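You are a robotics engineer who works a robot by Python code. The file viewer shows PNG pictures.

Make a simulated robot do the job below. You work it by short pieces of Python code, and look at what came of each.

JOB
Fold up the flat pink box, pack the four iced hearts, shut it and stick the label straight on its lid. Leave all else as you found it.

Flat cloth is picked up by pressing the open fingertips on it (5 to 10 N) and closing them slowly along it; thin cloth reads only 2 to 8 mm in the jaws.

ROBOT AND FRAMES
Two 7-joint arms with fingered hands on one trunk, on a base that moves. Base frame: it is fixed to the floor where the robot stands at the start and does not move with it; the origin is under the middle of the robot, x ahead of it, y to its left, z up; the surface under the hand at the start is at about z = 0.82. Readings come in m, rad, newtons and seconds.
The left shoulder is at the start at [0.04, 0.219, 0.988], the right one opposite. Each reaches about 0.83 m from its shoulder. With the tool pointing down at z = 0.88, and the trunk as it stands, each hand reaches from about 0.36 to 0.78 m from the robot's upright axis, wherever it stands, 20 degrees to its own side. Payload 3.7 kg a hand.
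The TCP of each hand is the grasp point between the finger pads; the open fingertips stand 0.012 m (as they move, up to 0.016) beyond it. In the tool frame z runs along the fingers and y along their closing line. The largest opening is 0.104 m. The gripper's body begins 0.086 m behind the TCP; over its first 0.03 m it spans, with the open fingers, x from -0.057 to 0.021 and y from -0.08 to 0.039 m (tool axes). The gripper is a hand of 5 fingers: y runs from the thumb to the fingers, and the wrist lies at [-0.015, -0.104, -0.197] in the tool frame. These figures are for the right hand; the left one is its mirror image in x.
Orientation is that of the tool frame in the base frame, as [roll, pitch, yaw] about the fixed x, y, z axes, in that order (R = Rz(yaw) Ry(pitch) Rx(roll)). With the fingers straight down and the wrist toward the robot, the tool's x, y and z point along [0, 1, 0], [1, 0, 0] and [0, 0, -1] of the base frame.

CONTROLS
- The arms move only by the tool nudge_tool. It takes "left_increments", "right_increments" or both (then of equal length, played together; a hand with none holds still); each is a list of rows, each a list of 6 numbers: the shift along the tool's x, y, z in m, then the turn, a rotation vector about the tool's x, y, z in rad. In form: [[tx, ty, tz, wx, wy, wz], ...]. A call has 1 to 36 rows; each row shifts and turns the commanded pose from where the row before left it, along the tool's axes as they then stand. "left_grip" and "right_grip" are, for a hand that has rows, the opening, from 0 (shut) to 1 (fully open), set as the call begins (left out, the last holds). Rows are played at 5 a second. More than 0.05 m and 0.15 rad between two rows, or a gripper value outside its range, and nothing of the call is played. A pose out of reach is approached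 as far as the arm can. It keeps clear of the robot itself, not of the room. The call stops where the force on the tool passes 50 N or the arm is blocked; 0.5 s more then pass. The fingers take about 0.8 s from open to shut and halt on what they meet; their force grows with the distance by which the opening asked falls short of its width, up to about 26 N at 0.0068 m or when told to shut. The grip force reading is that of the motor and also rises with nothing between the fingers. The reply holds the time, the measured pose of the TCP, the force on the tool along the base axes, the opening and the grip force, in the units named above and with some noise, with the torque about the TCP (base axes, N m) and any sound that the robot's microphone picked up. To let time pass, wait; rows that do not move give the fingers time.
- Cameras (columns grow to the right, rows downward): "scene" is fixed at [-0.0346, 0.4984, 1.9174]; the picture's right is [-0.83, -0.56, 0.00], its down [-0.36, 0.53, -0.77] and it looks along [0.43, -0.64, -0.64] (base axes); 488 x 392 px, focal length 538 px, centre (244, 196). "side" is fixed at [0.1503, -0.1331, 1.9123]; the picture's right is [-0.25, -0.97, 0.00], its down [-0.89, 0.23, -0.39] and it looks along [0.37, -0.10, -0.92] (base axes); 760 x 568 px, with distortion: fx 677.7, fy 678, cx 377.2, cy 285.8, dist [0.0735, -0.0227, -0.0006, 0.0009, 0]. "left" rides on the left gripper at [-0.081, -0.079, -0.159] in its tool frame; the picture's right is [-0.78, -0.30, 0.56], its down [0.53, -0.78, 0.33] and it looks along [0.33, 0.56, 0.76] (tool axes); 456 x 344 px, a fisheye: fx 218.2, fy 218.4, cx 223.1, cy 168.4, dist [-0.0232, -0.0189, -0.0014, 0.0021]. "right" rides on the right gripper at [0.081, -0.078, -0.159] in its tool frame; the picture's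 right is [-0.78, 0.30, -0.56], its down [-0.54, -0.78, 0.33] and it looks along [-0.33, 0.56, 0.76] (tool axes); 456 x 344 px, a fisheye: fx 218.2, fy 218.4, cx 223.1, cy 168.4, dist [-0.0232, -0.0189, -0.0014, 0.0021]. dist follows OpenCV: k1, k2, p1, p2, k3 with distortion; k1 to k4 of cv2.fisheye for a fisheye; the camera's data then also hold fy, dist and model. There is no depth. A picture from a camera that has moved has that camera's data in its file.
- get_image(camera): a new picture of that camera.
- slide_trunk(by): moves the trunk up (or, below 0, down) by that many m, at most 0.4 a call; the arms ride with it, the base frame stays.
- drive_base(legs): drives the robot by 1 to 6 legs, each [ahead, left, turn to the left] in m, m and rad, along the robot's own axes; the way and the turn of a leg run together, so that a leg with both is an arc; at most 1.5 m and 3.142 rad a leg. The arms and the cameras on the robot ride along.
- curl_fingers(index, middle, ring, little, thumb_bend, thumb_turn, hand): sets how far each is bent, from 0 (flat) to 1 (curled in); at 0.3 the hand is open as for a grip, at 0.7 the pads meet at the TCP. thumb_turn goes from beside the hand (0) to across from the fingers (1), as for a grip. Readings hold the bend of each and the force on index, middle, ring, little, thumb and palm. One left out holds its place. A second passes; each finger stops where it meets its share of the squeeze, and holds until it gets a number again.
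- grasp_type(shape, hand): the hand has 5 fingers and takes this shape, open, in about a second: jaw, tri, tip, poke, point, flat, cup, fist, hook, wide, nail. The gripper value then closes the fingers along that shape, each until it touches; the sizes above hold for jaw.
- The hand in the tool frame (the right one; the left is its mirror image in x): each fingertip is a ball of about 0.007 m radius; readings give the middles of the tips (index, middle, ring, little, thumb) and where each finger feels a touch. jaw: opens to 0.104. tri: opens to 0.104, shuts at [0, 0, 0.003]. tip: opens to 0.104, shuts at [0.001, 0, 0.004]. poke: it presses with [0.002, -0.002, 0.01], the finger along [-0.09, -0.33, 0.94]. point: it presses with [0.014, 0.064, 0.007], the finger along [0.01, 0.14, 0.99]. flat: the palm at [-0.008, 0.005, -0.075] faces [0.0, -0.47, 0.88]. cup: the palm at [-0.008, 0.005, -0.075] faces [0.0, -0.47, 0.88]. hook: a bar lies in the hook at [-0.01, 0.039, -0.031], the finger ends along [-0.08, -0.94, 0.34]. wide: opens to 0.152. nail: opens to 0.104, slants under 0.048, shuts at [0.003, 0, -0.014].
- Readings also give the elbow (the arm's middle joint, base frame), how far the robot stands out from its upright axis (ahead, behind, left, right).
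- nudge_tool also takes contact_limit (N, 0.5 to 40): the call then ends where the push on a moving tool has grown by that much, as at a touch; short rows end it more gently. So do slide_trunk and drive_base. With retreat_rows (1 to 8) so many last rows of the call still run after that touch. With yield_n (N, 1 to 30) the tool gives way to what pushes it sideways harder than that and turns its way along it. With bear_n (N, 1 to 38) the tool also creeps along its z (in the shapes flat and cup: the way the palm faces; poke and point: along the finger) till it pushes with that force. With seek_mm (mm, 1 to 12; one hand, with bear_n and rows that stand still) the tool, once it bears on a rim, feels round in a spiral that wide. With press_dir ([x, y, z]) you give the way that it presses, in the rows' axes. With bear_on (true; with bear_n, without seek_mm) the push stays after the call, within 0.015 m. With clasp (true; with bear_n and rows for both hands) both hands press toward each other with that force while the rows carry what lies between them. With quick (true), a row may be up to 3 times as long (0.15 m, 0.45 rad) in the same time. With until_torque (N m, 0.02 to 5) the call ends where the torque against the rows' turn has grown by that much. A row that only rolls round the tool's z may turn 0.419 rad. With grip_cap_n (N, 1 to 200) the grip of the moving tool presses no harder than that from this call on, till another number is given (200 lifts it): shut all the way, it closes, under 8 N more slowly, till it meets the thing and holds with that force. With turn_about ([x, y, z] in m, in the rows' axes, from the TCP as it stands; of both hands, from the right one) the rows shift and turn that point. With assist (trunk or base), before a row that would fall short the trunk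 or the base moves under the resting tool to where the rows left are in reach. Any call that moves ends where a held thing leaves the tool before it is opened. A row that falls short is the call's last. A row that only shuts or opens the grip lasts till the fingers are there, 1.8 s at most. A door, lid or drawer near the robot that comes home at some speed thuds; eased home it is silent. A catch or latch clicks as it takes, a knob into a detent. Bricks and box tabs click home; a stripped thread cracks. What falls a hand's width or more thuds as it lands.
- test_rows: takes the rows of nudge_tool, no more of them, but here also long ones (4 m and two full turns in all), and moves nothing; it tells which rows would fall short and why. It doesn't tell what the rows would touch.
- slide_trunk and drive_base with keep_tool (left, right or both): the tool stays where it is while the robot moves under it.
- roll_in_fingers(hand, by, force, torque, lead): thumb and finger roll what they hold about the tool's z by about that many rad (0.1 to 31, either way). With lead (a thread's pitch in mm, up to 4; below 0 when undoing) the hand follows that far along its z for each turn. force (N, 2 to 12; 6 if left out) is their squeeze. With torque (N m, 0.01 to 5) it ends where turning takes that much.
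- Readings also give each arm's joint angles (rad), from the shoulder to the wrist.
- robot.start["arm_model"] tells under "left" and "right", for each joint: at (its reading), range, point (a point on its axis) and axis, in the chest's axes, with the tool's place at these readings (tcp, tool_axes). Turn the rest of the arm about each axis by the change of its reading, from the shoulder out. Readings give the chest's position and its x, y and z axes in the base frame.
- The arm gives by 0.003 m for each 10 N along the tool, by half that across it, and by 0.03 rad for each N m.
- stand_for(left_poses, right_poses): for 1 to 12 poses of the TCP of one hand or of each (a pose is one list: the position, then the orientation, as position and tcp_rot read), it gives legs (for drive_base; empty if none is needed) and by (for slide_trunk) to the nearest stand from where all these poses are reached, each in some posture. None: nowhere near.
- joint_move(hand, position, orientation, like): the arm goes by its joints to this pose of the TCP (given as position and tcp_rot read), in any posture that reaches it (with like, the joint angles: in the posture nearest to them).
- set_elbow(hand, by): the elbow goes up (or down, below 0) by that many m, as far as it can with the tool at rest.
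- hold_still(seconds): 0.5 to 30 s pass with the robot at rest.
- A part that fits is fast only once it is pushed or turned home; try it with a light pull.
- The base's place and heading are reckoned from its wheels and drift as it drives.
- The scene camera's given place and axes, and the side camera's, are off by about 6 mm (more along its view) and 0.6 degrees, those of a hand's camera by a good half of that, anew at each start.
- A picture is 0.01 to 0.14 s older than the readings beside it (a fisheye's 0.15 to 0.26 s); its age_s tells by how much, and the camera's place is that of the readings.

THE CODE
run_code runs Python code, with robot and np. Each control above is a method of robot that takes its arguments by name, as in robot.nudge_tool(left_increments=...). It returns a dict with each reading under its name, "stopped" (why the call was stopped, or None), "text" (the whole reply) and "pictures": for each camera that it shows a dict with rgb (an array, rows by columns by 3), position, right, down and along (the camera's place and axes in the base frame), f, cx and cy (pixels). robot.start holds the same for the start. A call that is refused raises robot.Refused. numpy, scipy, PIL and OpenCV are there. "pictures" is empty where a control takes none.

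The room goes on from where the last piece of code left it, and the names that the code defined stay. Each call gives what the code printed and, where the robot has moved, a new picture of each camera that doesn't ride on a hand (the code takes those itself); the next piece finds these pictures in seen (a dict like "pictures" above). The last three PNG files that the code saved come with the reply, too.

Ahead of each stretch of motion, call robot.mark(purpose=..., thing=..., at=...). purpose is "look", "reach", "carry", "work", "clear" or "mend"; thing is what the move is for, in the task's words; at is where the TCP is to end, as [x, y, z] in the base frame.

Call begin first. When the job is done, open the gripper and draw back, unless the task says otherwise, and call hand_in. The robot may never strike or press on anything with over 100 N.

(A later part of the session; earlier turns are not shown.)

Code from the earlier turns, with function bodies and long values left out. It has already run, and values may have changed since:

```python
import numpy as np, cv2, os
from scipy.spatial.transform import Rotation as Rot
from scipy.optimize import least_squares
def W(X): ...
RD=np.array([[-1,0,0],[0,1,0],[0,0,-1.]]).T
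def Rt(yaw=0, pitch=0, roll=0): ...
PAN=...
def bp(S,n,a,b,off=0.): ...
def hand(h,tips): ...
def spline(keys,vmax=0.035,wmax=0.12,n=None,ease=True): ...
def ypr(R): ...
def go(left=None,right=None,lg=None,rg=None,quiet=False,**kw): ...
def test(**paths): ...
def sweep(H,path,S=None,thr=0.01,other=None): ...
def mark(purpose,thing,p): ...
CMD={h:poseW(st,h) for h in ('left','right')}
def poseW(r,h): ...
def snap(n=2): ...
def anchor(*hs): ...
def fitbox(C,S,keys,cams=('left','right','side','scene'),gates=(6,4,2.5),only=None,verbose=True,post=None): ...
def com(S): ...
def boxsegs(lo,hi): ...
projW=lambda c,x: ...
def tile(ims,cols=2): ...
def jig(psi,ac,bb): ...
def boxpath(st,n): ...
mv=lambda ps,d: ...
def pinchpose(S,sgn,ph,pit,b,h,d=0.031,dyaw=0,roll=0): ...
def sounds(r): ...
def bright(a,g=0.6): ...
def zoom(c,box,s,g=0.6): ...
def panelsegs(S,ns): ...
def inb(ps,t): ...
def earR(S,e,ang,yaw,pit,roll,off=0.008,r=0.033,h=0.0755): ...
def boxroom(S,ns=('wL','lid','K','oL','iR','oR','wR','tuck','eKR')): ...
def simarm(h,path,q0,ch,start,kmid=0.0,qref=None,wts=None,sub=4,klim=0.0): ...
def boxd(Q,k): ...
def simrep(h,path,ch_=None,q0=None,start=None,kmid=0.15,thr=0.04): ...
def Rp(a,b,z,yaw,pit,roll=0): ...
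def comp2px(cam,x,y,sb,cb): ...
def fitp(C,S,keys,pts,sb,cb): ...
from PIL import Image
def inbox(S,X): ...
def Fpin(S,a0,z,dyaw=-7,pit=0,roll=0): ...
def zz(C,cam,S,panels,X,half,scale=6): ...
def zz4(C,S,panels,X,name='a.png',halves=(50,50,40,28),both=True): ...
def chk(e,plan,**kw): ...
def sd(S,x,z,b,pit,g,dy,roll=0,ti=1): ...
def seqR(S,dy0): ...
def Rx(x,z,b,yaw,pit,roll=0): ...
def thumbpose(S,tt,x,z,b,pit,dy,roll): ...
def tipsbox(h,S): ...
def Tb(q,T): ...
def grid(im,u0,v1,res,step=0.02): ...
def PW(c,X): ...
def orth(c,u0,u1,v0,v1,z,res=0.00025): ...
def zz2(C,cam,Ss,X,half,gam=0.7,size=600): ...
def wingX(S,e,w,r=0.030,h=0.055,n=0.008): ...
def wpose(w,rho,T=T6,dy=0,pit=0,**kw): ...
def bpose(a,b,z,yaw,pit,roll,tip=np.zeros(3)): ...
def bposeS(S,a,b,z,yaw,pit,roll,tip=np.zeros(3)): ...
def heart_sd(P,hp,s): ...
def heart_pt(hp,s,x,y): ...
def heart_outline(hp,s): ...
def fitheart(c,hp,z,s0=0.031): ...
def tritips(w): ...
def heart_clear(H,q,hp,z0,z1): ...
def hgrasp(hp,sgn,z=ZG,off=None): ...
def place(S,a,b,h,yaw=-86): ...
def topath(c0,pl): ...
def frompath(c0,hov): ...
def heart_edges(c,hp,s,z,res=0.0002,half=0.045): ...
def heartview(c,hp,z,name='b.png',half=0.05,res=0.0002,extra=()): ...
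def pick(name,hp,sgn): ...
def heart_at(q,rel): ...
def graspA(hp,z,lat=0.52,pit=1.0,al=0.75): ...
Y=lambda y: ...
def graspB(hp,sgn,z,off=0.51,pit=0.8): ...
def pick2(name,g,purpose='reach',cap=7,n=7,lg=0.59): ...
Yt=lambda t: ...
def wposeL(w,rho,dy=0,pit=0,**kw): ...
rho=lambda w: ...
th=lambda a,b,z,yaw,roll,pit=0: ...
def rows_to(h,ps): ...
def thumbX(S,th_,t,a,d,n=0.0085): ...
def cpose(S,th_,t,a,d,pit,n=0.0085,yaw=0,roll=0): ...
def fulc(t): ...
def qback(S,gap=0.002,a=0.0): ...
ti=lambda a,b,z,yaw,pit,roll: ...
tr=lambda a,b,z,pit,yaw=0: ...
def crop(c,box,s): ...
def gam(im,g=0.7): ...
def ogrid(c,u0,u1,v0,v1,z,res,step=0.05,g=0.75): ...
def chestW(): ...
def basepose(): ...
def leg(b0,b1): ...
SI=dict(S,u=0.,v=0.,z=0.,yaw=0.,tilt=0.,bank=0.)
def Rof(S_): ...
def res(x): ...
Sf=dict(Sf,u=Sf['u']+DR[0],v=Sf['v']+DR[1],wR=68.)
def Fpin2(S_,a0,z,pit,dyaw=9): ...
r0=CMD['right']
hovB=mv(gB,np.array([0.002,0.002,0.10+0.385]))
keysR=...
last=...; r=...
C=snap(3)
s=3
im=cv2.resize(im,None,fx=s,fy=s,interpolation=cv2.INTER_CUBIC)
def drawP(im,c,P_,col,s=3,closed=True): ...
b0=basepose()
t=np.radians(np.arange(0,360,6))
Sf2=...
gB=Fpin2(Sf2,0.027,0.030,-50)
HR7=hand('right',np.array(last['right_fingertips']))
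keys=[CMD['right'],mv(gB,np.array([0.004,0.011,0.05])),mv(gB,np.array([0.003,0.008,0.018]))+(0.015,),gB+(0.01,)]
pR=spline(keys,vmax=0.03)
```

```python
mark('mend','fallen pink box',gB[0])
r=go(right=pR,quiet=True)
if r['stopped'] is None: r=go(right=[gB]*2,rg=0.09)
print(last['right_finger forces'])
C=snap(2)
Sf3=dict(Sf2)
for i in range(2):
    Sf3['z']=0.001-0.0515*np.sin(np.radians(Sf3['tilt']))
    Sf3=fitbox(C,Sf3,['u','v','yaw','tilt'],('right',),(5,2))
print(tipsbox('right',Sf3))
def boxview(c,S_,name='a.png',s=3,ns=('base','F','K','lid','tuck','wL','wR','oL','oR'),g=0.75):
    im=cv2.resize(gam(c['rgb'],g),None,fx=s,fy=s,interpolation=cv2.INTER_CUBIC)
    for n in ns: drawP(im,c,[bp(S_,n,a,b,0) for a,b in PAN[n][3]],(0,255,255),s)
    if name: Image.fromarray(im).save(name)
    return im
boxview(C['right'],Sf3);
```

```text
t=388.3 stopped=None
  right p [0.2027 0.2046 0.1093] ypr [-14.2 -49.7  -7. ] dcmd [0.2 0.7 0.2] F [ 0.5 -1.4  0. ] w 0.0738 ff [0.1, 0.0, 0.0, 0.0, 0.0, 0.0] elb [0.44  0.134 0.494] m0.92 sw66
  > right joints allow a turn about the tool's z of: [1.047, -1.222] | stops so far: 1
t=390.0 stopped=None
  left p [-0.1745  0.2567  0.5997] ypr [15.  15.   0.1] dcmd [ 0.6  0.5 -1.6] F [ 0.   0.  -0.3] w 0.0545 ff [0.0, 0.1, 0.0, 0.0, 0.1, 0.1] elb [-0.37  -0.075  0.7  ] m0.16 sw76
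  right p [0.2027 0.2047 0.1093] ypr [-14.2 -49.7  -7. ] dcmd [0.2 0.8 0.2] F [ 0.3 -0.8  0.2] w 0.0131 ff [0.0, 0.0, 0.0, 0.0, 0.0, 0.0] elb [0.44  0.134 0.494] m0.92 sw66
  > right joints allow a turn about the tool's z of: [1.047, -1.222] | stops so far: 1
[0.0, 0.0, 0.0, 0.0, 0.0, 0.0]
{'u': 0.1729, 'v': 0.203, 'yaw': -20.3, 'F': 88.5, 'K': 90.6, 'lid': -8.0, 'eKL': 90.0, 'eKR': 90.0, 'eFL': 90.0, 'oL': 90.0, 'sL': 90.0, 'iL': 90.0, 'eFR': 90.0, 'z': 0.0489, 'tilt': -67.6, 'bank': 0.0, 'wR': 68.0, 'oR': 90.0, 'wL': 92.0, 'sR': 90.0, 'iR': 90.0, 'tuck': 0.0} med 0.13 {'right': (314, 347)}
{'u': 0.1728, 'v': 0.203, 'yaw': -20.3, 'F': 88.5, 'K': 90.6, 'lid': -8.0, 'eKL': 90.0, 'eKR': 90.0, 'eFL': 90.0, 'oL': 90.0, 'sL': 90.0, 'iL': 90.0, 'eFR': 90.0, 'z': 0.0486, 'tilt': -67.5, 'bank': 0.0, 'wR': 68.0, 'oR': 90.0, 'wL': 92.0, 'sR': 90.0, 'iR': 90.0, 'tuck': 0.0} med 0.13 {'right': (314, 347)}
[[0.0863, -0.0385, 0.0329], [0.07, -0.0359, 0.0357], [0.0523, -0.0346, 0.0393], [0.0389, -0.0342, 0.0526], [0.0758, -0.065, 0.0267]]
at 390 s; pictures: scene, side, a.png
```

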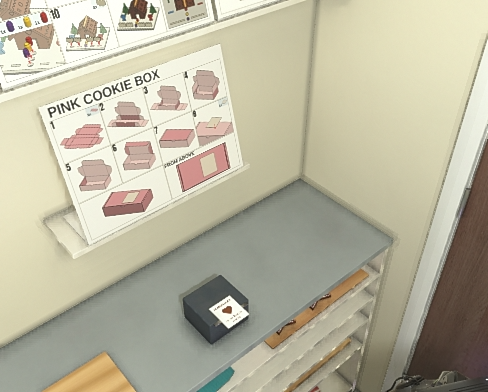

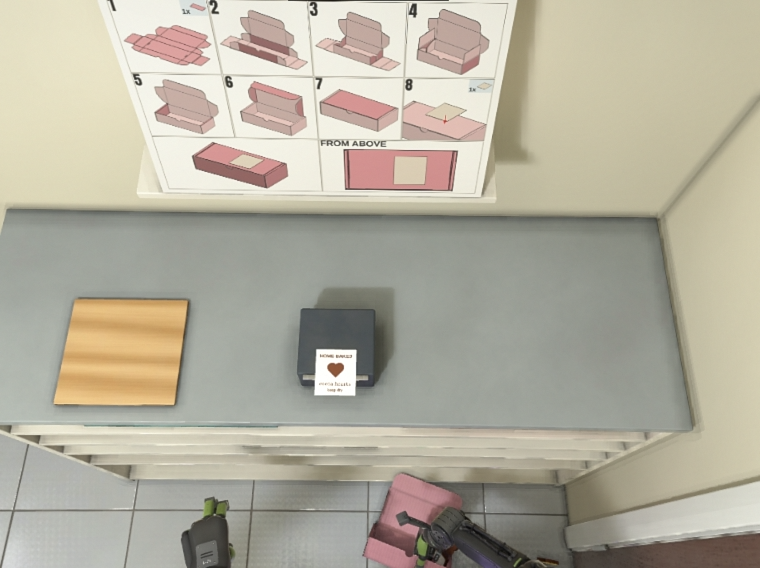

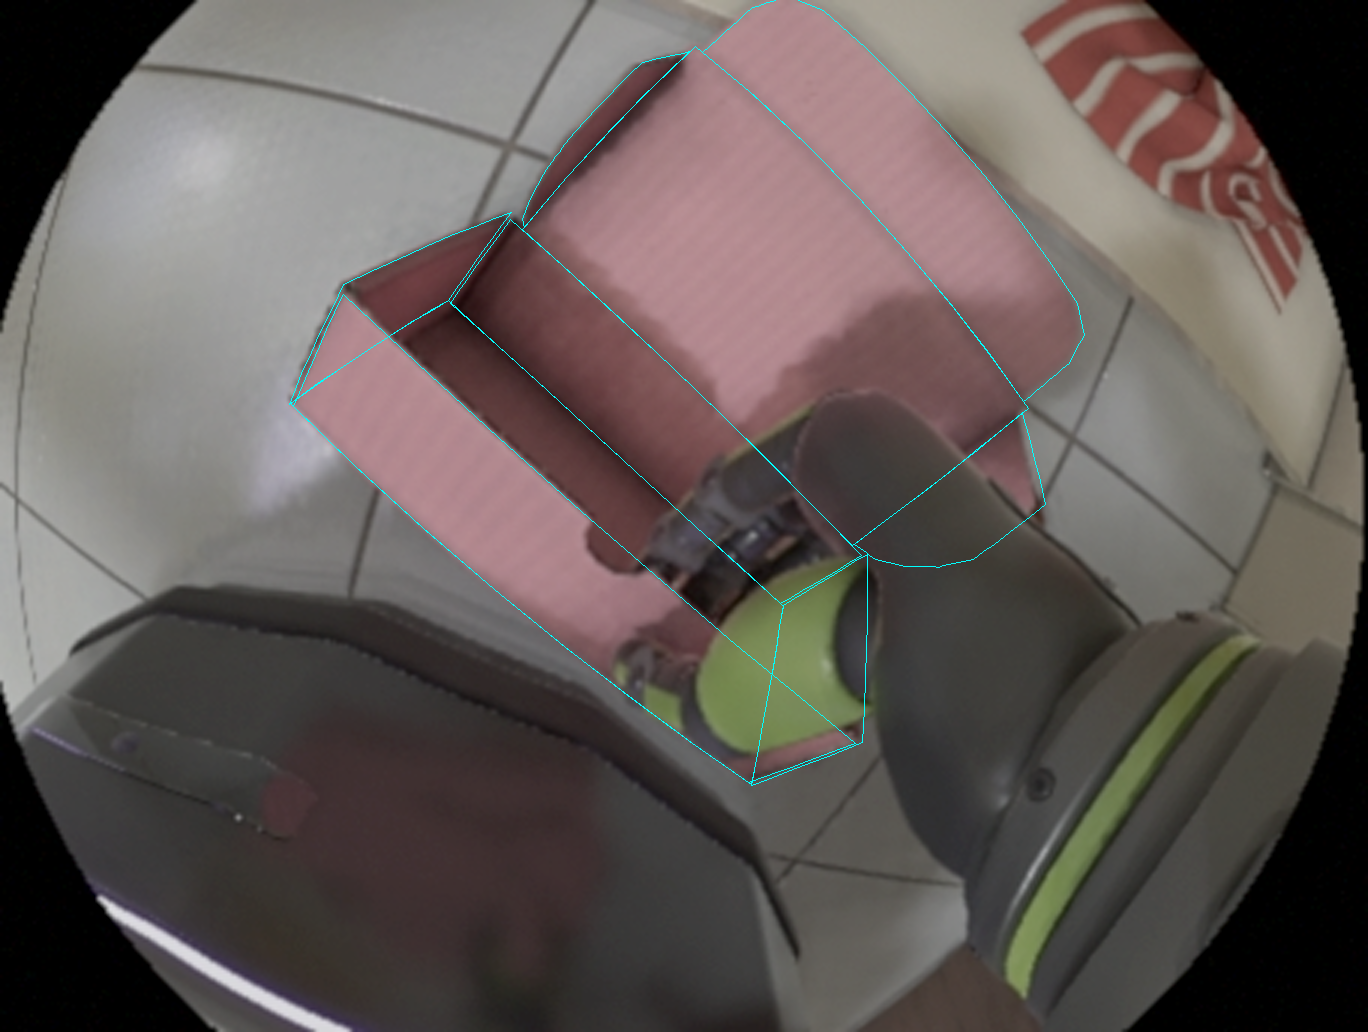

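```python
r=go(right=[gB]*2,rg=0.0,quiet=True); print(last['right_finger forces'],sounds(r))
def Rb(yaw,pit,roll,dyaw=9): return Rt(yaw,pit,roll)@Rot.from_euler('z',-dyaw,degrees=True).as_matrix()
p0=gB[0]
keys=[gB,(p0+[0,-0.008,0.028],Rb(-14,-52,9)),(p0+[0,-0.016,0.065],Rb(-9,-53,22)),(p0+[0,-0.018,0.09],Rb(-6,-52,33))]
pR=spline(keys,n=8); test(right=pR)
if last['right_finger forces'][4]>15:
    mark('mend','fallen pink box',pR[-1][0])
    r=go(right=pR); print(sounds(r))
C=snap(2)
Image.fromarray(gam(C['right']['rgb'])).resize((1368,1032),Image.BICUBIC).save('a.png')
crop(C['side'],(330,450,580,568),5).save('b.png')
```

```text
t=391.3 stopped=None
  right p [0.203  0.2028 0.1096] ypr [-14.2 -49.8  -7.1] dcmd [ 0.5 -1.1  0.5] F [ 1.1 -1.6  2. ] w 0.0007 ff [12.1, 5.5, 3.6, 1.2, 24.4, 0.0] elb [0.44  0.134 0.494] m0.92 sw66
  > right_touch: [[0.0045, 0.0015, 0.0021], [-0.0083, -0.0007, 0.0013], [-0.0277, -0.0023, -0.0012], [-0.0415, -0.0014, -0.013], [0.0002, -0.0005, 0.0023]] | right joints allow a turn about the tool's z of: [1.047, -1.222] | stops so far: 1
[12.1, 5.5, 3.6, 1.2, 24.4, 0.0] []
test: every row is in reach
right fingertips at the last pose, as now bent (base frame): [[0.131, -0.243, 0.19], [0.129, -0.254, 0.198], [0.125, -0.269, 0.208], [0.133, -0.282, 0.221], [0.126, -0.239, 0.201]]
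t=393.4 stopped=None
  left p [-0.1747  0.2569  0.5995] ypr [15.  15.   0.1] dcmd [ 0.4  0.6 -1.8] F [-0.2  0.   0.2] w 0.0545 ff [0.1, 0.0, 0.0, 0.0, 0.1, 0.0] elb [-0.37  -0.075  0.7  ] m0.16 sw76
  right p [0.2027 0.1871 0.1983] ypr [  0.1 -55.3  25.6] dcmd [ 0.2  1.3 -0.8] F [-0.4  0.8 -0.6] w 0.0 ff [13.8, 4.9, 2.9, 0.1, 21.4, 0.1] elb [0.368 0.181 0.507] m0.29 sw58
  > right_touch: [[0.0071, 0.0016, 0.0025], [-0.0091, -0.0013, 0.0007], [-0.0256, -0.004, -0.0013], -, [-0.0003, -0.0015, 0.0027]] | right joints allow a turn about the tool's z of: [0.873, -1.92] | stops so far: 1
[]
at 393 s; pictures: scene, side, a.png, b.png
```

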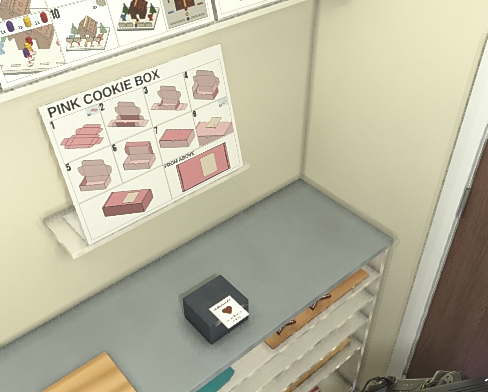

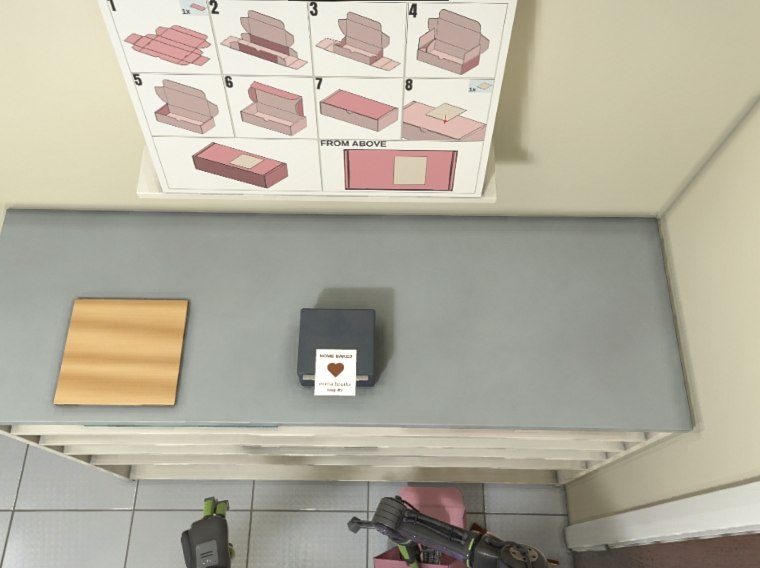

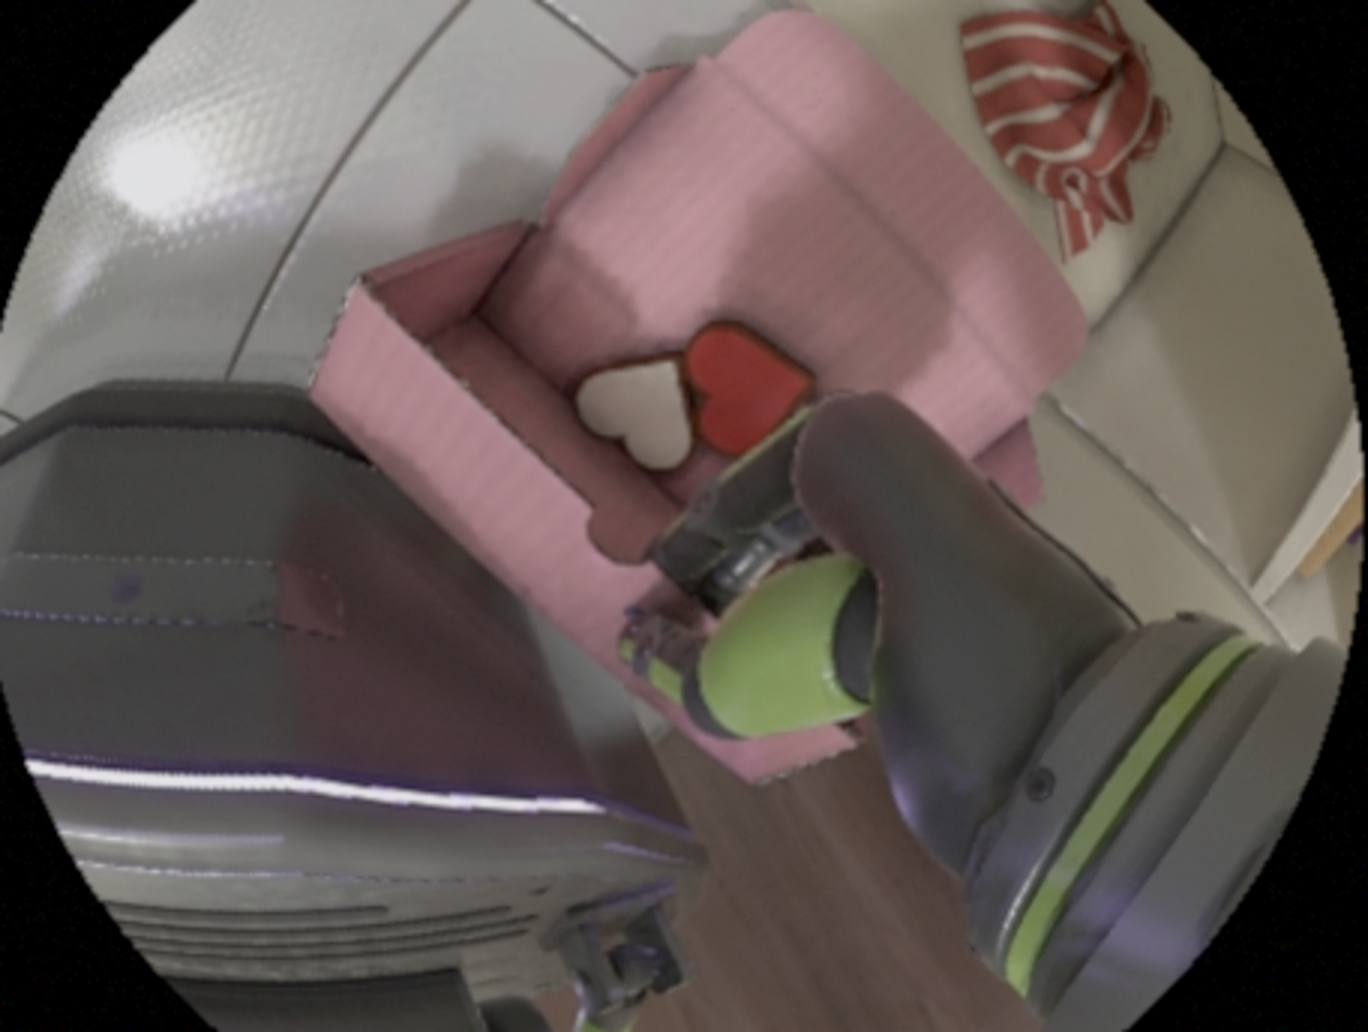

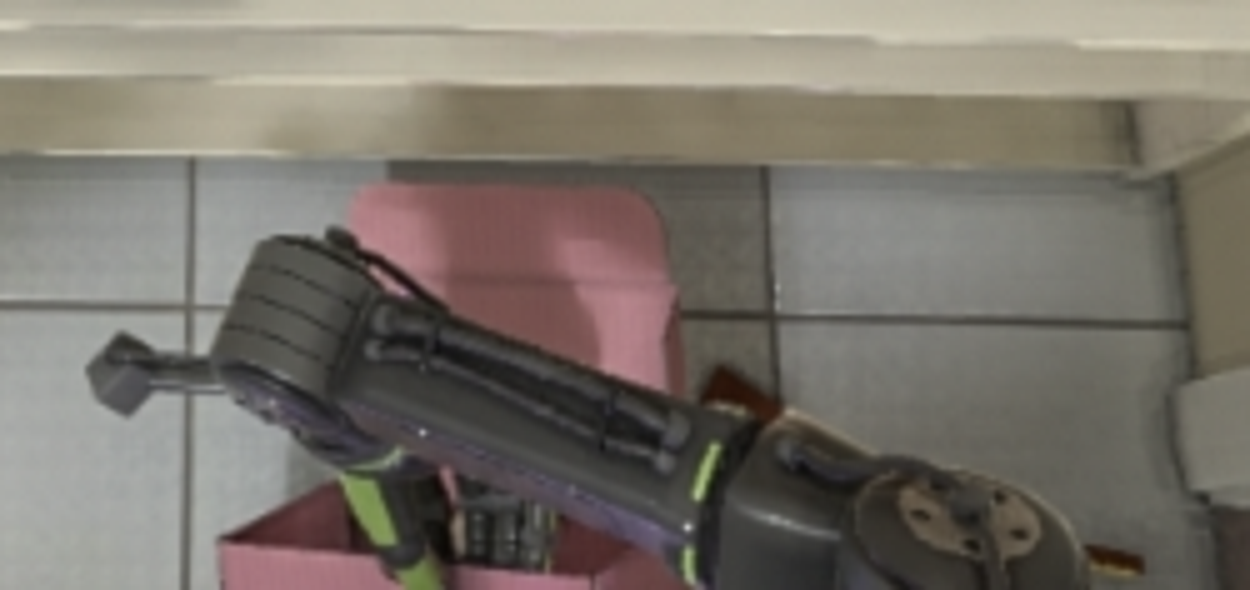

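```python
def S_from(o,Rm,S_):
    e=Rot.from_matrix(Rm).as_euler('ZXY',degrees=True); return dict(S_,u=o[0],v=o[1],z=o[2],yaw=e[0],tilt=e[1],bank=e[2])
p,R=poseW(last,'right')
Rm=Rot.from_euler('z',-6,degrees=True).as_matrix()@Rot.from_euler('y',-33,degrees=True).as_matrix()@Rot.from_euler('x',-62,degrees=True).as_matrix()
Sh=S_from(p-Rm@np.array([0.027,-0.0515,0.030]),Rm,dict(Sf3,wR=80.))
Sh=fitbox(C,Sh,['u','v','z','yaw','tilt','bank'],('right',),(12,8,4,2))
Sh=fitbox(C,Sh,['u','v','z','yaw','tilt','bank','lid','wL','wR'],('right',),(5,3,2))
o,Rm=Rof(Sh); relB=(R.T@(o-p),R.T@Rm); print(inbox(Sh,p), Rot.from_matrix(Rm.T@R@RD.T).as_euler('ZXY',degrees=True))
boxview(C['right'],Sh);
```

```text
{'u': 0.2075, 'v': 0.1817, 'yaw': -73.2, 'F': 88.5, 'K': 90.6, 'lid': -8.0, 'eKL': 90.0, 'eKR': 90.0, 'eFL': 90.0, 'oL': 90.0, 'sL': 90.0, 'iL': 90.0, 'eFR': 90.0, 'z': 0.148, 'tilt': -51.7, 'bank': -71.8, 'wR': 80.0, 'oR': 90.0, 'wL': 92.0, 'sR': 90.0, 'iR': 90.0, 'tuck': 0.0} med 0.24 {'right': (305, 359)}
{'u': 0.2095, 'v': 0.1791, 'yaw': -69.3, 'F': 88.5, 'K': 90.6, 'lid': -7.5, 'eKL': 90.0, 'eKR': 90.0, 'eFL': 90.0, 'oL': 90.0, 'sL': 90.0, 'iL': 90.0, 'eFR': 90.0, 'z': 0.1376, 'tilt': -49.0, 'bank': -68.6, 'wR': 76.6, 'oR': 90.0, 'wL': 95.2, 'sR': 90.0, 'iR': 90.0, 'tuck': 0.0} med 0.15 {'right': (312, 359)}
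[ 0.031  -0.0481  0.0228] [14.1046 20.4201 -2.507 ]
at 393 s; pictures: a.png
```

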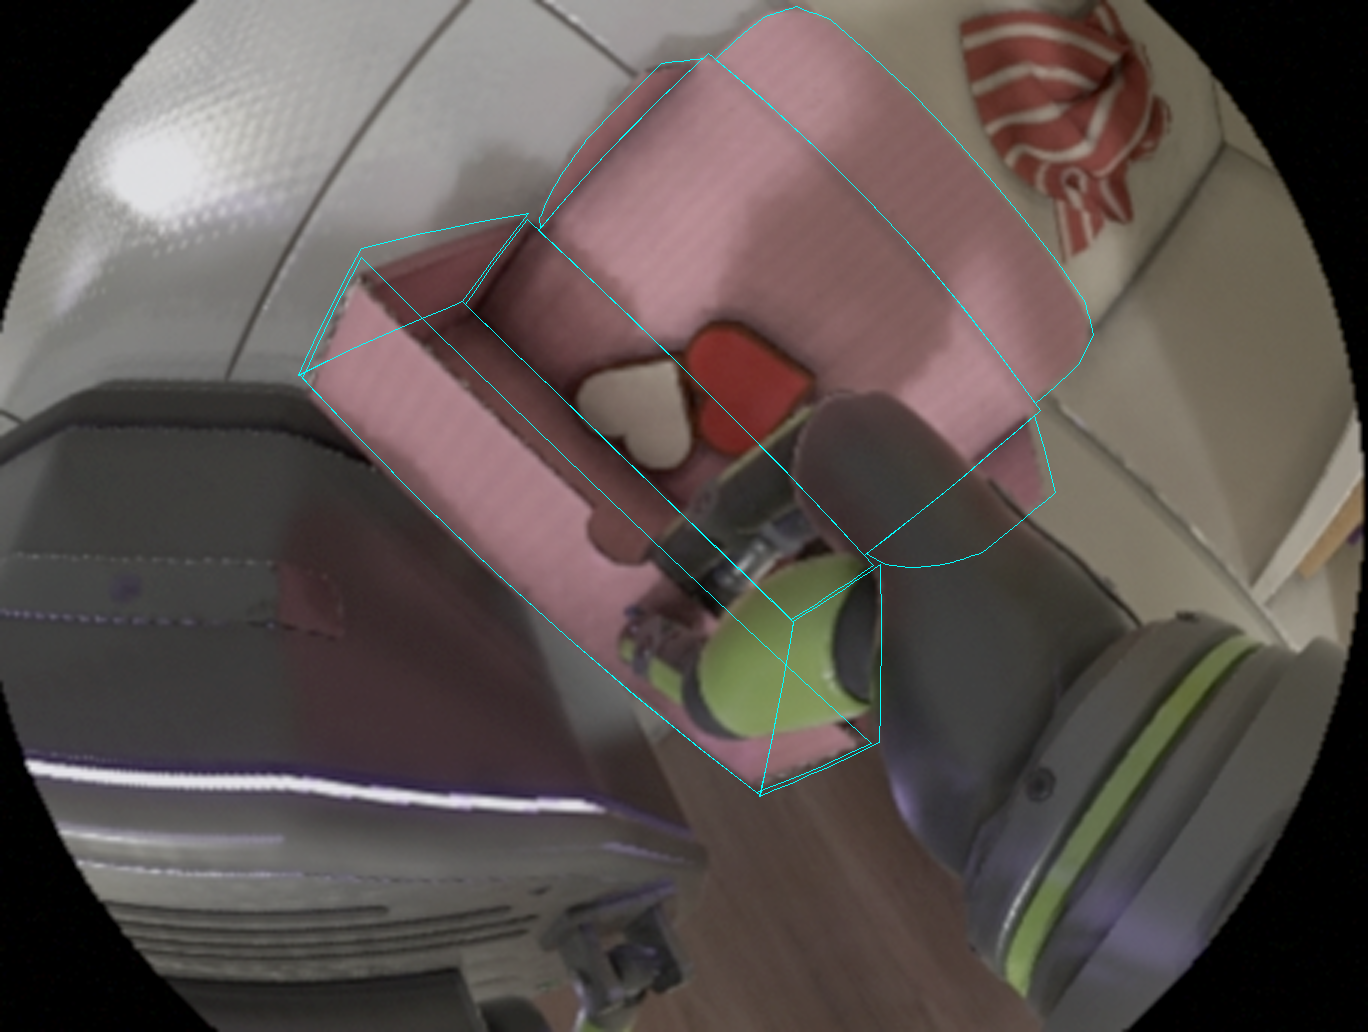

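```python
pts=[(('base',-0.1055,-0.0515),(312,392)),(('F',-0.1055,-0.1013),(362,280)),(('K',-0.1055,0.1008),(529,221)),(('base',-0.101,0.0505),(482,312)),(('base',0.1055,-0.0515),(752,781)),(('F',0.1055,-0.1013),(860,743)),(('lid',-0.097,0.2003),(701,62)),(('lid',0.097,0.2003),(1032,418)),(('F',0,-0.0903),(607,556))]
def res(x):
    Rr=Rot.from_rotvec(x[3:6]).as_matrix()@Rm; out=[]; S_=dict(SI,lid=x[6],F=x[7])
    for (n,a,b),uv in pts: out+=list(np.ravel(PW(C['right'],x[:3]+Rr@bp(S_,n,a,b,0)))-(np.array(uv)/3-0.5))
    q=Rr.T@(p+R@np.array([0,-0.001,0.002])-x[:3]); out.append((q[1]+0.0515+q[2]*np.radians(90-x[7]))*500); out.append((x[7]-89)/3)
    return np.array(out)
oo=least_squares(res,[*o,0,0,0,-8,89],x_scale=[.01,.01,.01,.02,.02,.02,1,1]); print(oo.x,np.round(oo.fun,1))
Rm2=Rot.from_rotvec(oo.x[3:6]).as_matrix()@Rm
Sh=S_from(oo.x[:3],Rm2,dict(Sh,lid=oo.x[6],F=oo.x[7]))
Sh=fitbox(C,Sh,['wL','wR','tuck'],('right',),(6,4,2))
relB=(R.T@(oo.x[:3]-p),R.T@Rm2); print(inbox(Sh,p), Rot.from_matrix(Rm2.T@R@RD.T).as_euler('ZXY',degrees=True))
def Sheld(q): return S_from(q[0]+q[1]@relB[0],q[1]@relB[1],Sh)
boxview(C['right'],Sh);
```

```text
[ 0.2181  0.1751  0.1303  0.0378  0.0195  0.0288 -5.7056 86.7748] [ 0.5 -0.4  0.   0.6 -0.5  1.2 -2.5  0.1  0.6  0.5 -0.1  0.5  1.7 -0.6  0.9 -0.2 -0.9 -1.  -2.2 -0.7]
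{'u': 0.2181, 'v': 0.1751, 'yaw': -64.8, 'F': 86.8, 'K': 90.6, 'lid': -5.7, 'eKL': 90.0, 'eKR': 90.0, 'eFL': 90.0, 'oL': 90.0, 'sL': 90.0, 'iL': 90.0, 'eFR': 90.0, 'z': 0.1303, 'tilt': -49.2, 'bank': -64.9, 'wR': 63.7, 'oR': 90.0, 'wL': 90.7, 'sR': 90.0, 'iR': 90.0, 'tuck': 12.6} med 0.87 {'right': (282, 359)}
[ 0.0268 -0.0572  0.0318] [12.688  17.8048 -2.2172]
at 393 s; pictures: a.png
```

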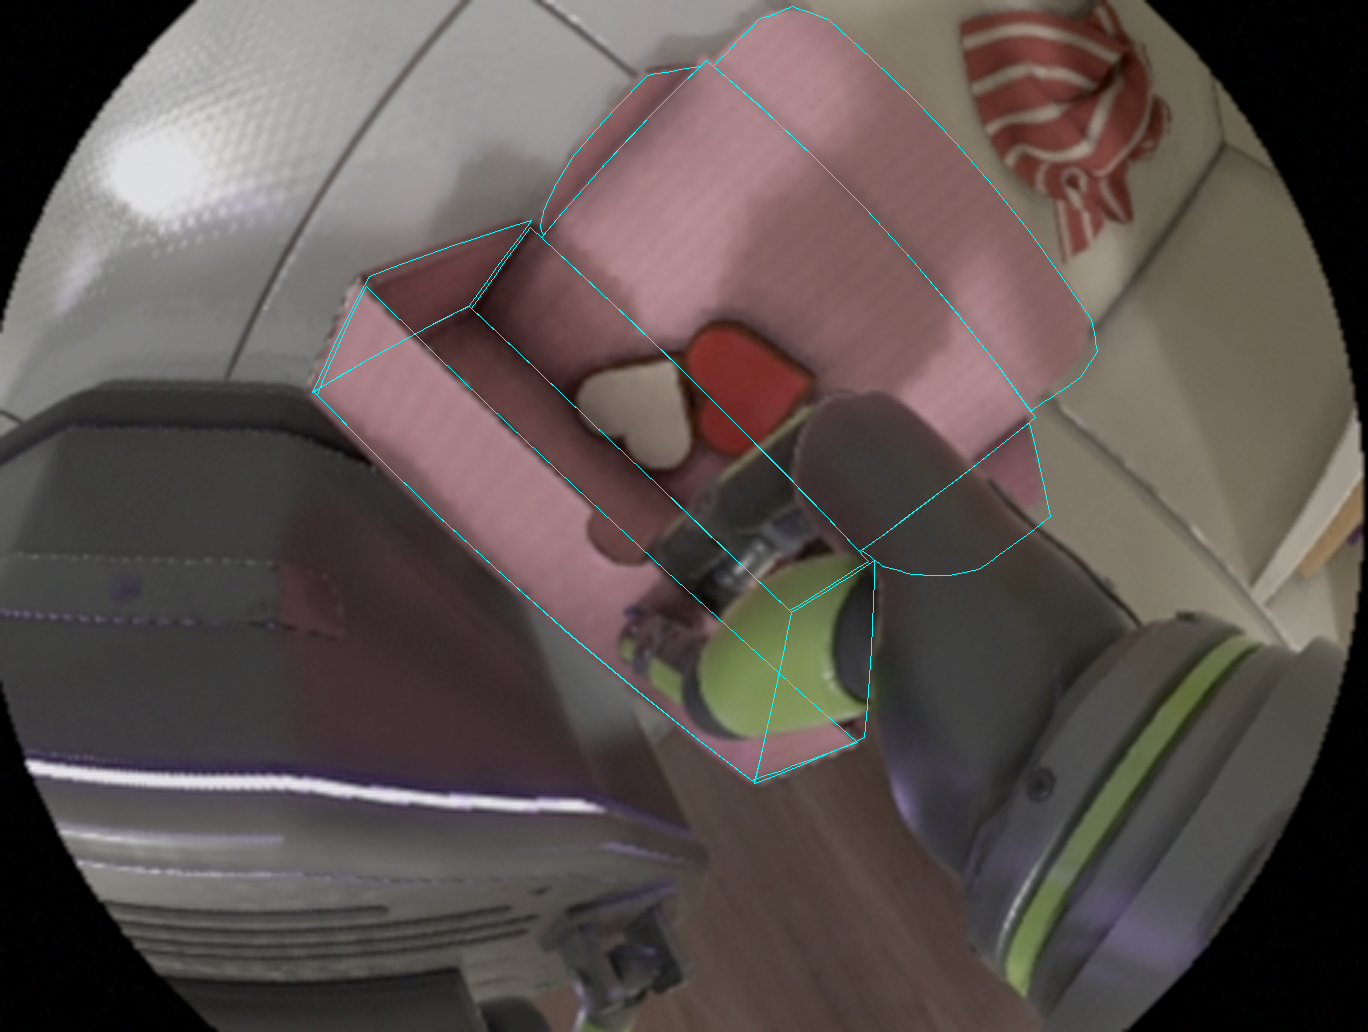

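```python
def Rbox(yaw,tau,bank=0): return Rot.from_euler('z',yaw,degrees=True).as_matrix()@Rot.from_euler('y',-bank,degrees=True).as_matrix()@Rot.from_euler('x',tau,degrees=True).as_matrix()
def hb(P,yaw,tau,bank=0): return (np.array(P,float),Rbox(yaw,tau,bank)@relB[1].T)
def boxpts(S_): return np.concatenate([[bp(S_,n,a,b,0) for a,b in PAN[n][3]] for n in ('base','F','K','lid','tuck','wL','wR')])
def hbtip(X,yaw,tau):
    q=hb([0,0,0],yaw,tau); t=bp(Sheld(q),'tuck',0,0.2452,0); return (np.array(X)-t,q[1])
def boxclear(path,base=None):
    out={}
    for i,q in enumerate(path):
        P_=boxpts(Sheld(q))
        for k in ('counter','disp','label','wallR','wallB','ledge','floor'):
            d=boxd(P_,k)
            if d<out.get(k,(0.06,))[0]: out[k]=(round(float(d),3),i)
        if base is not None:
            d=np.hypot(np.maximum(np.hypot(*(P_[:,:2]-base[:2]).T)-0.25,0),np.maximum(P_[:,2]-0.255,0)).min()
            if d<out.get('base',(0.08,))[0]: out['base']=(round(float(d),3),i)
    return out
anchor('right'); r0=CMD['right']; print(boxclear([r0],basepose()))
keys=[r0,hb([0.205,0.175,0.245],-4,-58,16),hb([0.21,0.158,0.31],-3,-44,0)]
p1=spline(keys,n=8); print(boxclear(p1,basepose())); o1=simrep('right',p1); test(right=p1)
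cW,AW=chestW()
for dz in (0.40,0.467):
    ch=(cW+[0,-0.2,dz],AW); s0=mv(p1[-1],np.array([0,-0.2,dz]))
    keys=[s0,hb([0.215,0.09,0.84],-3,-40),hb([0.22,0.15,0.975],-3,-36)]
    p2=spline(keys,n=10); o2=simrep('right',p2,ch_=ch,q0=o1[-1][0],start=s0); print(boxclear(p2))
    ch=(cW+[0,0,dz],AW); s1=mv(p2[-1],np.array([0,0.2,0]))
    for yw in (-90,-110,-125):
        keys=[s1,hb([0.24,0.46,0.975],yw*0.3,-42),hb([0.26,0.53,0.975],yw*0.65,-60),hbtip([0.41,0.53,0.87],yw,-90),hbtip([0.39,0.53,0.824],yw,-105),hbtip([0.385,0.53,0.822],yw,-120)]
        p3=spline(keys,n=24); o3=simrep('right',p3,ch_=ch,q0=o2[-1][0],start=s1,thr=0.08); print(yw,boxclear(p3[:15]),p3[-1][0].round(3),o3[-1][3].round(3), np.array([x[0] for x in o3])[::6].round(2).tolist())
```

```text
{'counter': (0.015, 0), 'floor': (0.029, 0), 'base': (0.038, 0)}
{'counter': (0.015, 0), 'floor': (0.036, 0), 'base': (0.025, 6)}
right margin 0.20@1 links: wallR:31@7 | end elbow [0.506 0.009 0.5  ] q [-0.25  0.57 -0.49  2.26  0.27 -1.52  0.96]
test: every row is in reach
right fingertips at the last pose, as now bent (base frame): [[0.105, -0.237, 0.304], [0.102, -0.253, 0.305], [0.098, -0.269, 0.306], [0.102, -0.286, 0.316], [0.094, -0.241, 0.311]]
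right margin 0.15@9 links: wallR:31@7 | end elbow [0.506 0.037 1.051] q [ 0.87  0.92 -0.61  2.14  1.11 -1.86  1.1 ]
{}
code278:6: UserWarning: Gimbal lock detected. Setting third angle to zero since it is not possible to uniquely determine all angles.
  q=hb([0,0,0],yaw,tau); t=bp(Sheld(q),'tuck',0,0.2452,0); return (np.array(X)-t,q[1])
right margin -0.11@14 links: wallR:24@23 frame:14@0 ledge:74@9 | end elbow [0.485 0.184 0.96 ] q [ 0.45  0.69  0.29  1.3   1.62 -1.65  1.74]
-90 {'disp': (0.015, 0), 'label': (0.037, 0), 'counter': (0.044, 12), 'wallB': (0.042, 8)} [0.301 0.503 0.999] [0.514 0.461 1.054] [[0.91, 0.92, -0.64, 2.08, 1.1, -1.85, 1.11], [0.99, 0.66, -0.43, 1.43, 0.82, -1.98, 1.15], [0.93, 0.46, 0.05, 1.26, 0.6, -2.1, 1.41], [0.64, 0.44, 0.33, 1.5, 0.96, -1.96, 1.84]]
right margin -0.08@12 links: wallR:32@0 frame:14@0 | end elbow [0.311 0.214 0.937] q [ 0.7   0.12  0.92  1.55  0.73 -1.94  1.72]
-110 {'disp': (0.015, 0), 'label': (0.038, 0), 'counter': (0.044, 13)} [0.297 0.534 0.999] [0.482 0.421 1.054] [[0.9, 0.92, -0.64, 2.09, 1.1, -1.85, 1.12], [0.96, 0.66, -0.42, 1.51, 0.8, -2.02, 1.3], [0.93, 0.4, 0.1, 1.29, 0.44, -2.09, 1.55], [0.86, 0.04, 0.71, 1.52, 0.17, -1.99, 1.68]]
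right margin -0.12@10 links: wallR:32@0 frame:14@0 | end elbow [0.246 0.215 0.954] q [ 0.8  -0.07  1.07  1.69  0.43 -1.83  1.68]
-125 {'disp': (0.015, 0), 'label': (0.038, 0), 'counter': (0.043, 13)} [0.301 0.556 0.999] [0.451 0.4   1.054] [[0.9, 0.92, -0.64, 2.09, 1.1, -1.85, 1.13], [0.94, 0.66, -0.42, 1.55, 0.78, -2.05, 1.39], [0.93, 0.33, 0.17, 1.32, 0.28, -2.1, 1.64], [0.97, -0.07, 0.82, 1.48, -0.13, -1.81, 1.74]]
right margin 0.22@9 links: wallR:34@0 | end elbow [0.503 0.007 1.066] q [ 0.6   0.85 -0.51  2.14  0.9  -1.79  1.01]
{}
right margin 0.00@14 links: wallR:24@23 frame:19@0 ledge:74@9 | end elbow [0.452 0.179 1.002] q [ 0.44  0.56  0.4   1.18  1.46 -1.7   1.56]
-90 {'disp': (0.015, 0), 'label': (0.037, 0), 'counter': (0.044, 12), 'wallB': (0.042, 8)} [0.301 0.503 0.999] [0.514 0.461 1.054] [[0.65, 0.86, -0.54, 2.08, 0.91, -1.77, 1.03], [0.82, 0.6, -0.34, 1.42, 0.7, -1.89, 1.09], [0.8, 0.41, 0.12, 1.24, 0.53, -1.99, 1.33], [0.55, 0.35, 0.41, 1.44, 0.84, -1.88, 1.67]]
right margin 0.03@11 links: wallR:35@0 frame:19@0 | end elbow [0.336 0.179 0.974] q [ 0.54  0.16  0.85  1.45  0.87 -1.75  1.65]
-110 {'disp': (0.015, 0), 'label': (0.038, 0), 'counter': (0.044, 13)} [0.297 0.534 0.999] [0.482 0.421 1.054] [[0.64, 0.86, -0.54, 2.08, 0.91, -1.78, 1.04], [0.78, 0.59, -0.32, 1.51, 0.66, -1.93, 1.22], [0.81, 0.33, 0.18, 1.27, 0.35, -1.97, 1.47], [0.74, 0.03, 0.72, 1.46, 0.23, -1.84, 1.64]]
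right margin -0.01@10 links: wallR:35@0 frame:19@0 | end elbow [0.268 0.181 0.984] q [ 0.63 -0.05  1.01  1.59  0.58 -1.66  1.64]
-125 {'disp': (0.015, 0), 'label': (0.038, 0), 'counter': (0.043, 13)} [0.301 0.556 0.999] [0.451 0.4   1.054] [[0.64, 0.86, -0.54, 2.09, 0.9, -1.78, 1.05], [0.76, 0.58, -0.31, 1.55, 0.62, -1.96, 1.31], [0.81, 0.25, 0.27, 1.31, 0.18, -1.98, 1.55], [0.84, -0.07, 0.83, 1.43, -0.04, -1.67, 1.73]]
at 393 s; pictures: scene, side
```

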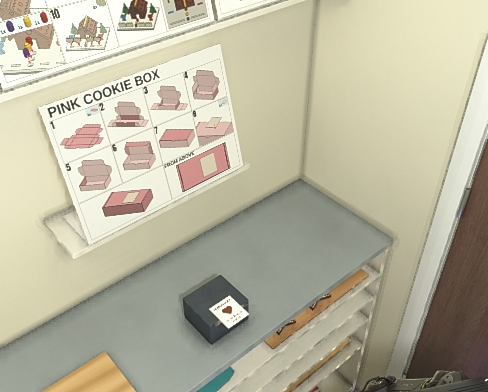

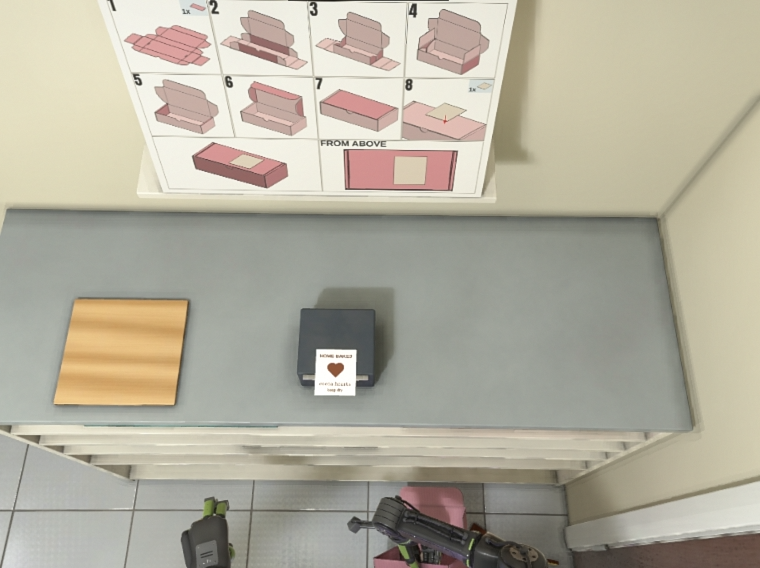

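```python
keys=[r0,hb([0.203,0.180,0.205],-3,-54,16),hb([0.203,0.176,0.21],-1,-36,0)]
p1=spline(keys,n=8); print(boxclear(p1,basepose()), boxclear(p1[-1:],basepose())); o1=simrep('right',p1); test(right=p1)
mark('mend','fallen pink box',p1[-1][0]+[0,0,0.467])
r=go(right=p1); print(sounds(r))
C=snap(2); Sh2=fitbox(C,Sheld(poseW(last,'right')),['u','v','z','yaw','tilt','bank'],('right',),(6,4,2)); print(boxpts(Sh2).max(0),boxpts(Sh2).min(0))
boxview(C['right'],Sheld(poseW(last,'right')));
crop(C['side'],(330,450,580,568),5).save('b.png')
```

```text
{'counter': (0.014, 1), 'floor': (0.032, 0), 'base': (0.036, 3)} {'counter': (0.035, 0), 'base': (0.038, 0)}
right margin 0.23@0 links:  | end elbow [ 0.47  -0.037  0.482] q [-0.33  0.4  -0.46  1.93  0.01 -1.14  0.8 ]
test: every row is in reach
right fingertips at the last pose, as now bent (base frame): [[0.125, -0.234, 0.205], [0.122, -0.25, 0.206], [0.119, -0.267, 0.207], [0.122, -0.284, 0.218], [0.114, -0.239, 0.21]]
t=395.4 stopped=None
  left p [-0.1744  0.2565  0.5998] ypr [15.  15.  -0.1] dcmd [ 0.7  0.3 -1.5] F [ 0.3  0.1 -0.5] w 0.0545 ff [0.0, 0.0, 0.0, 0.0, 0.0, 0.0] elb [-0.37  -0.075  0.7  ] m0.16 sw76
  right p [0.2034 0.1764 0.21  ] ypr [ 10.3 -17.4  -5.2] dcmd [0.4 0.4 0. ] F [-0.2 -0.1 -0.1] w 0.0 ff [16.0, 5.2, 1.9, 0.1, 22.7, 0.1] elb [0.513 0.129 0.536] m0.58 sw67
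  > right_touch: [[0.007, 0.0027, 0.0026], [-0.0093, -0.0014, 0.0005], [-0.0265, -0.0033, -0.0026], -, [0.0001, -0.0011, 0.0037]] | right joints allow a turn about the tool's z of: [1.222, -2.793] | stops so far: 1
[]
{'u': 0.1764, 'v': 0.1983, 'yaw': -4.5, 'F': 86.8, 'K': 90.6, 'lid': -5.7, 'eKL': 90.0, 'eKR': 90.0, 'eFL': 90.0, 'oL': 90.0, 'sL': 90.0, 'iL': 90.0, 'eFR': 90.0, 'z': 0.1491, 'tilt': -38.7, 'bank': -2.8, 'wR': 63.7, 'oR': 90.0, 'wL': 90.7, 'sR': 90.0, 'iR': 90.0, 'tuck': 12.6} med 0.15 {'right': (266, 307)}
[0.2934 0.3647 0.2686] [0.0679 0.1532 0.1129]
at 395 s; pictures: scene, side, a.png, b.png
```

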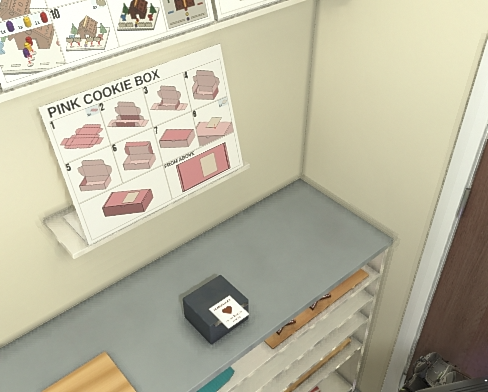

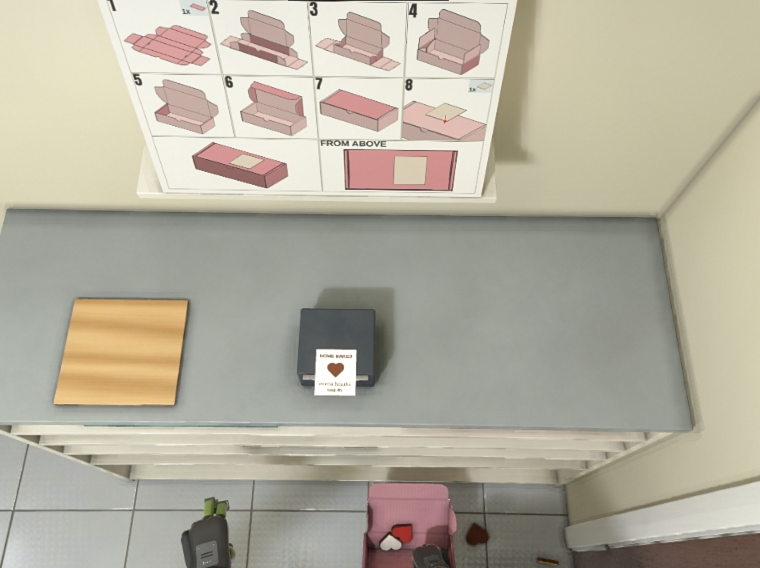

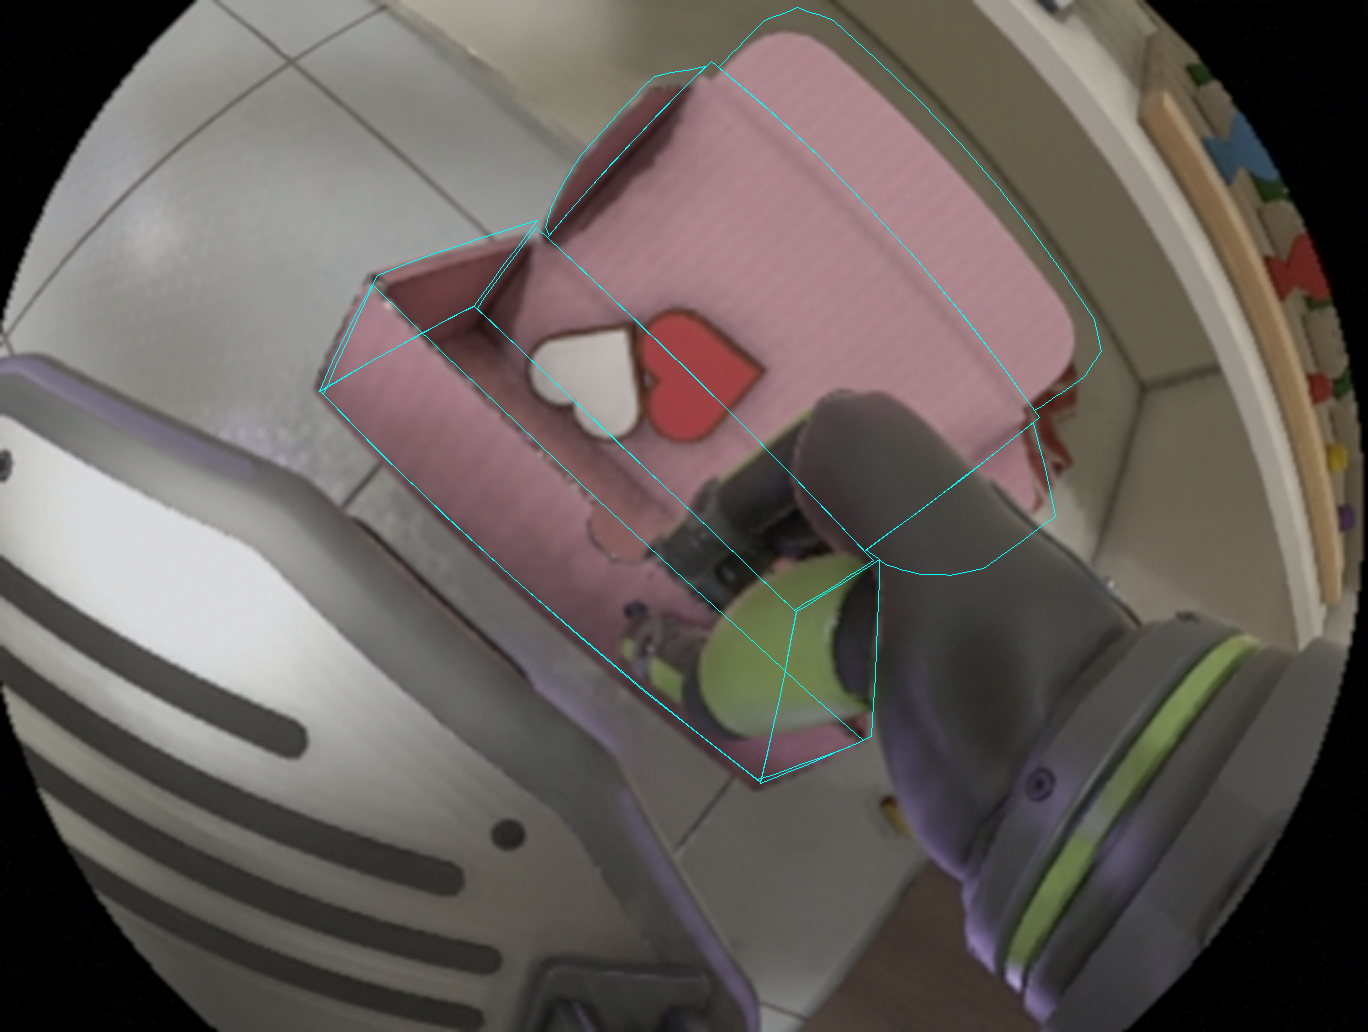

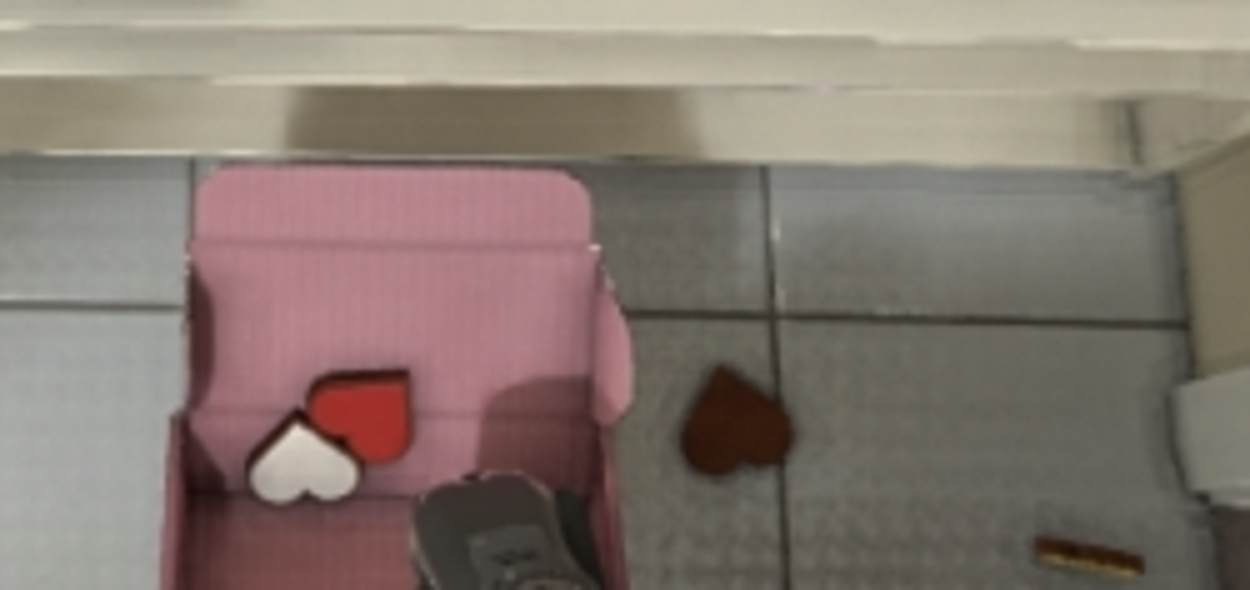

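```python
im=cv2.resize(gam(C['scene']['rgb']),None,fx=3,fy=3,interpolation=cv2.INTER_CUBIC)
for v in (0.2,0.15,0.10,0.05):
    drawP(im,C['scene'],[[0.6,v,z] for z in (0.5,0.8,1.0,1.3)],(0,255,255),closed=False)
for z in (0.8,1.0,1.2): drawP(im,C['scene'],[[0.6,0.22,z],[0.6,0.0,z]],(255,255,0),closed=False)
Image.fromarray(im[:,900:]).save('a.png')
```

```text
at 395 s; pictures: a.png
```

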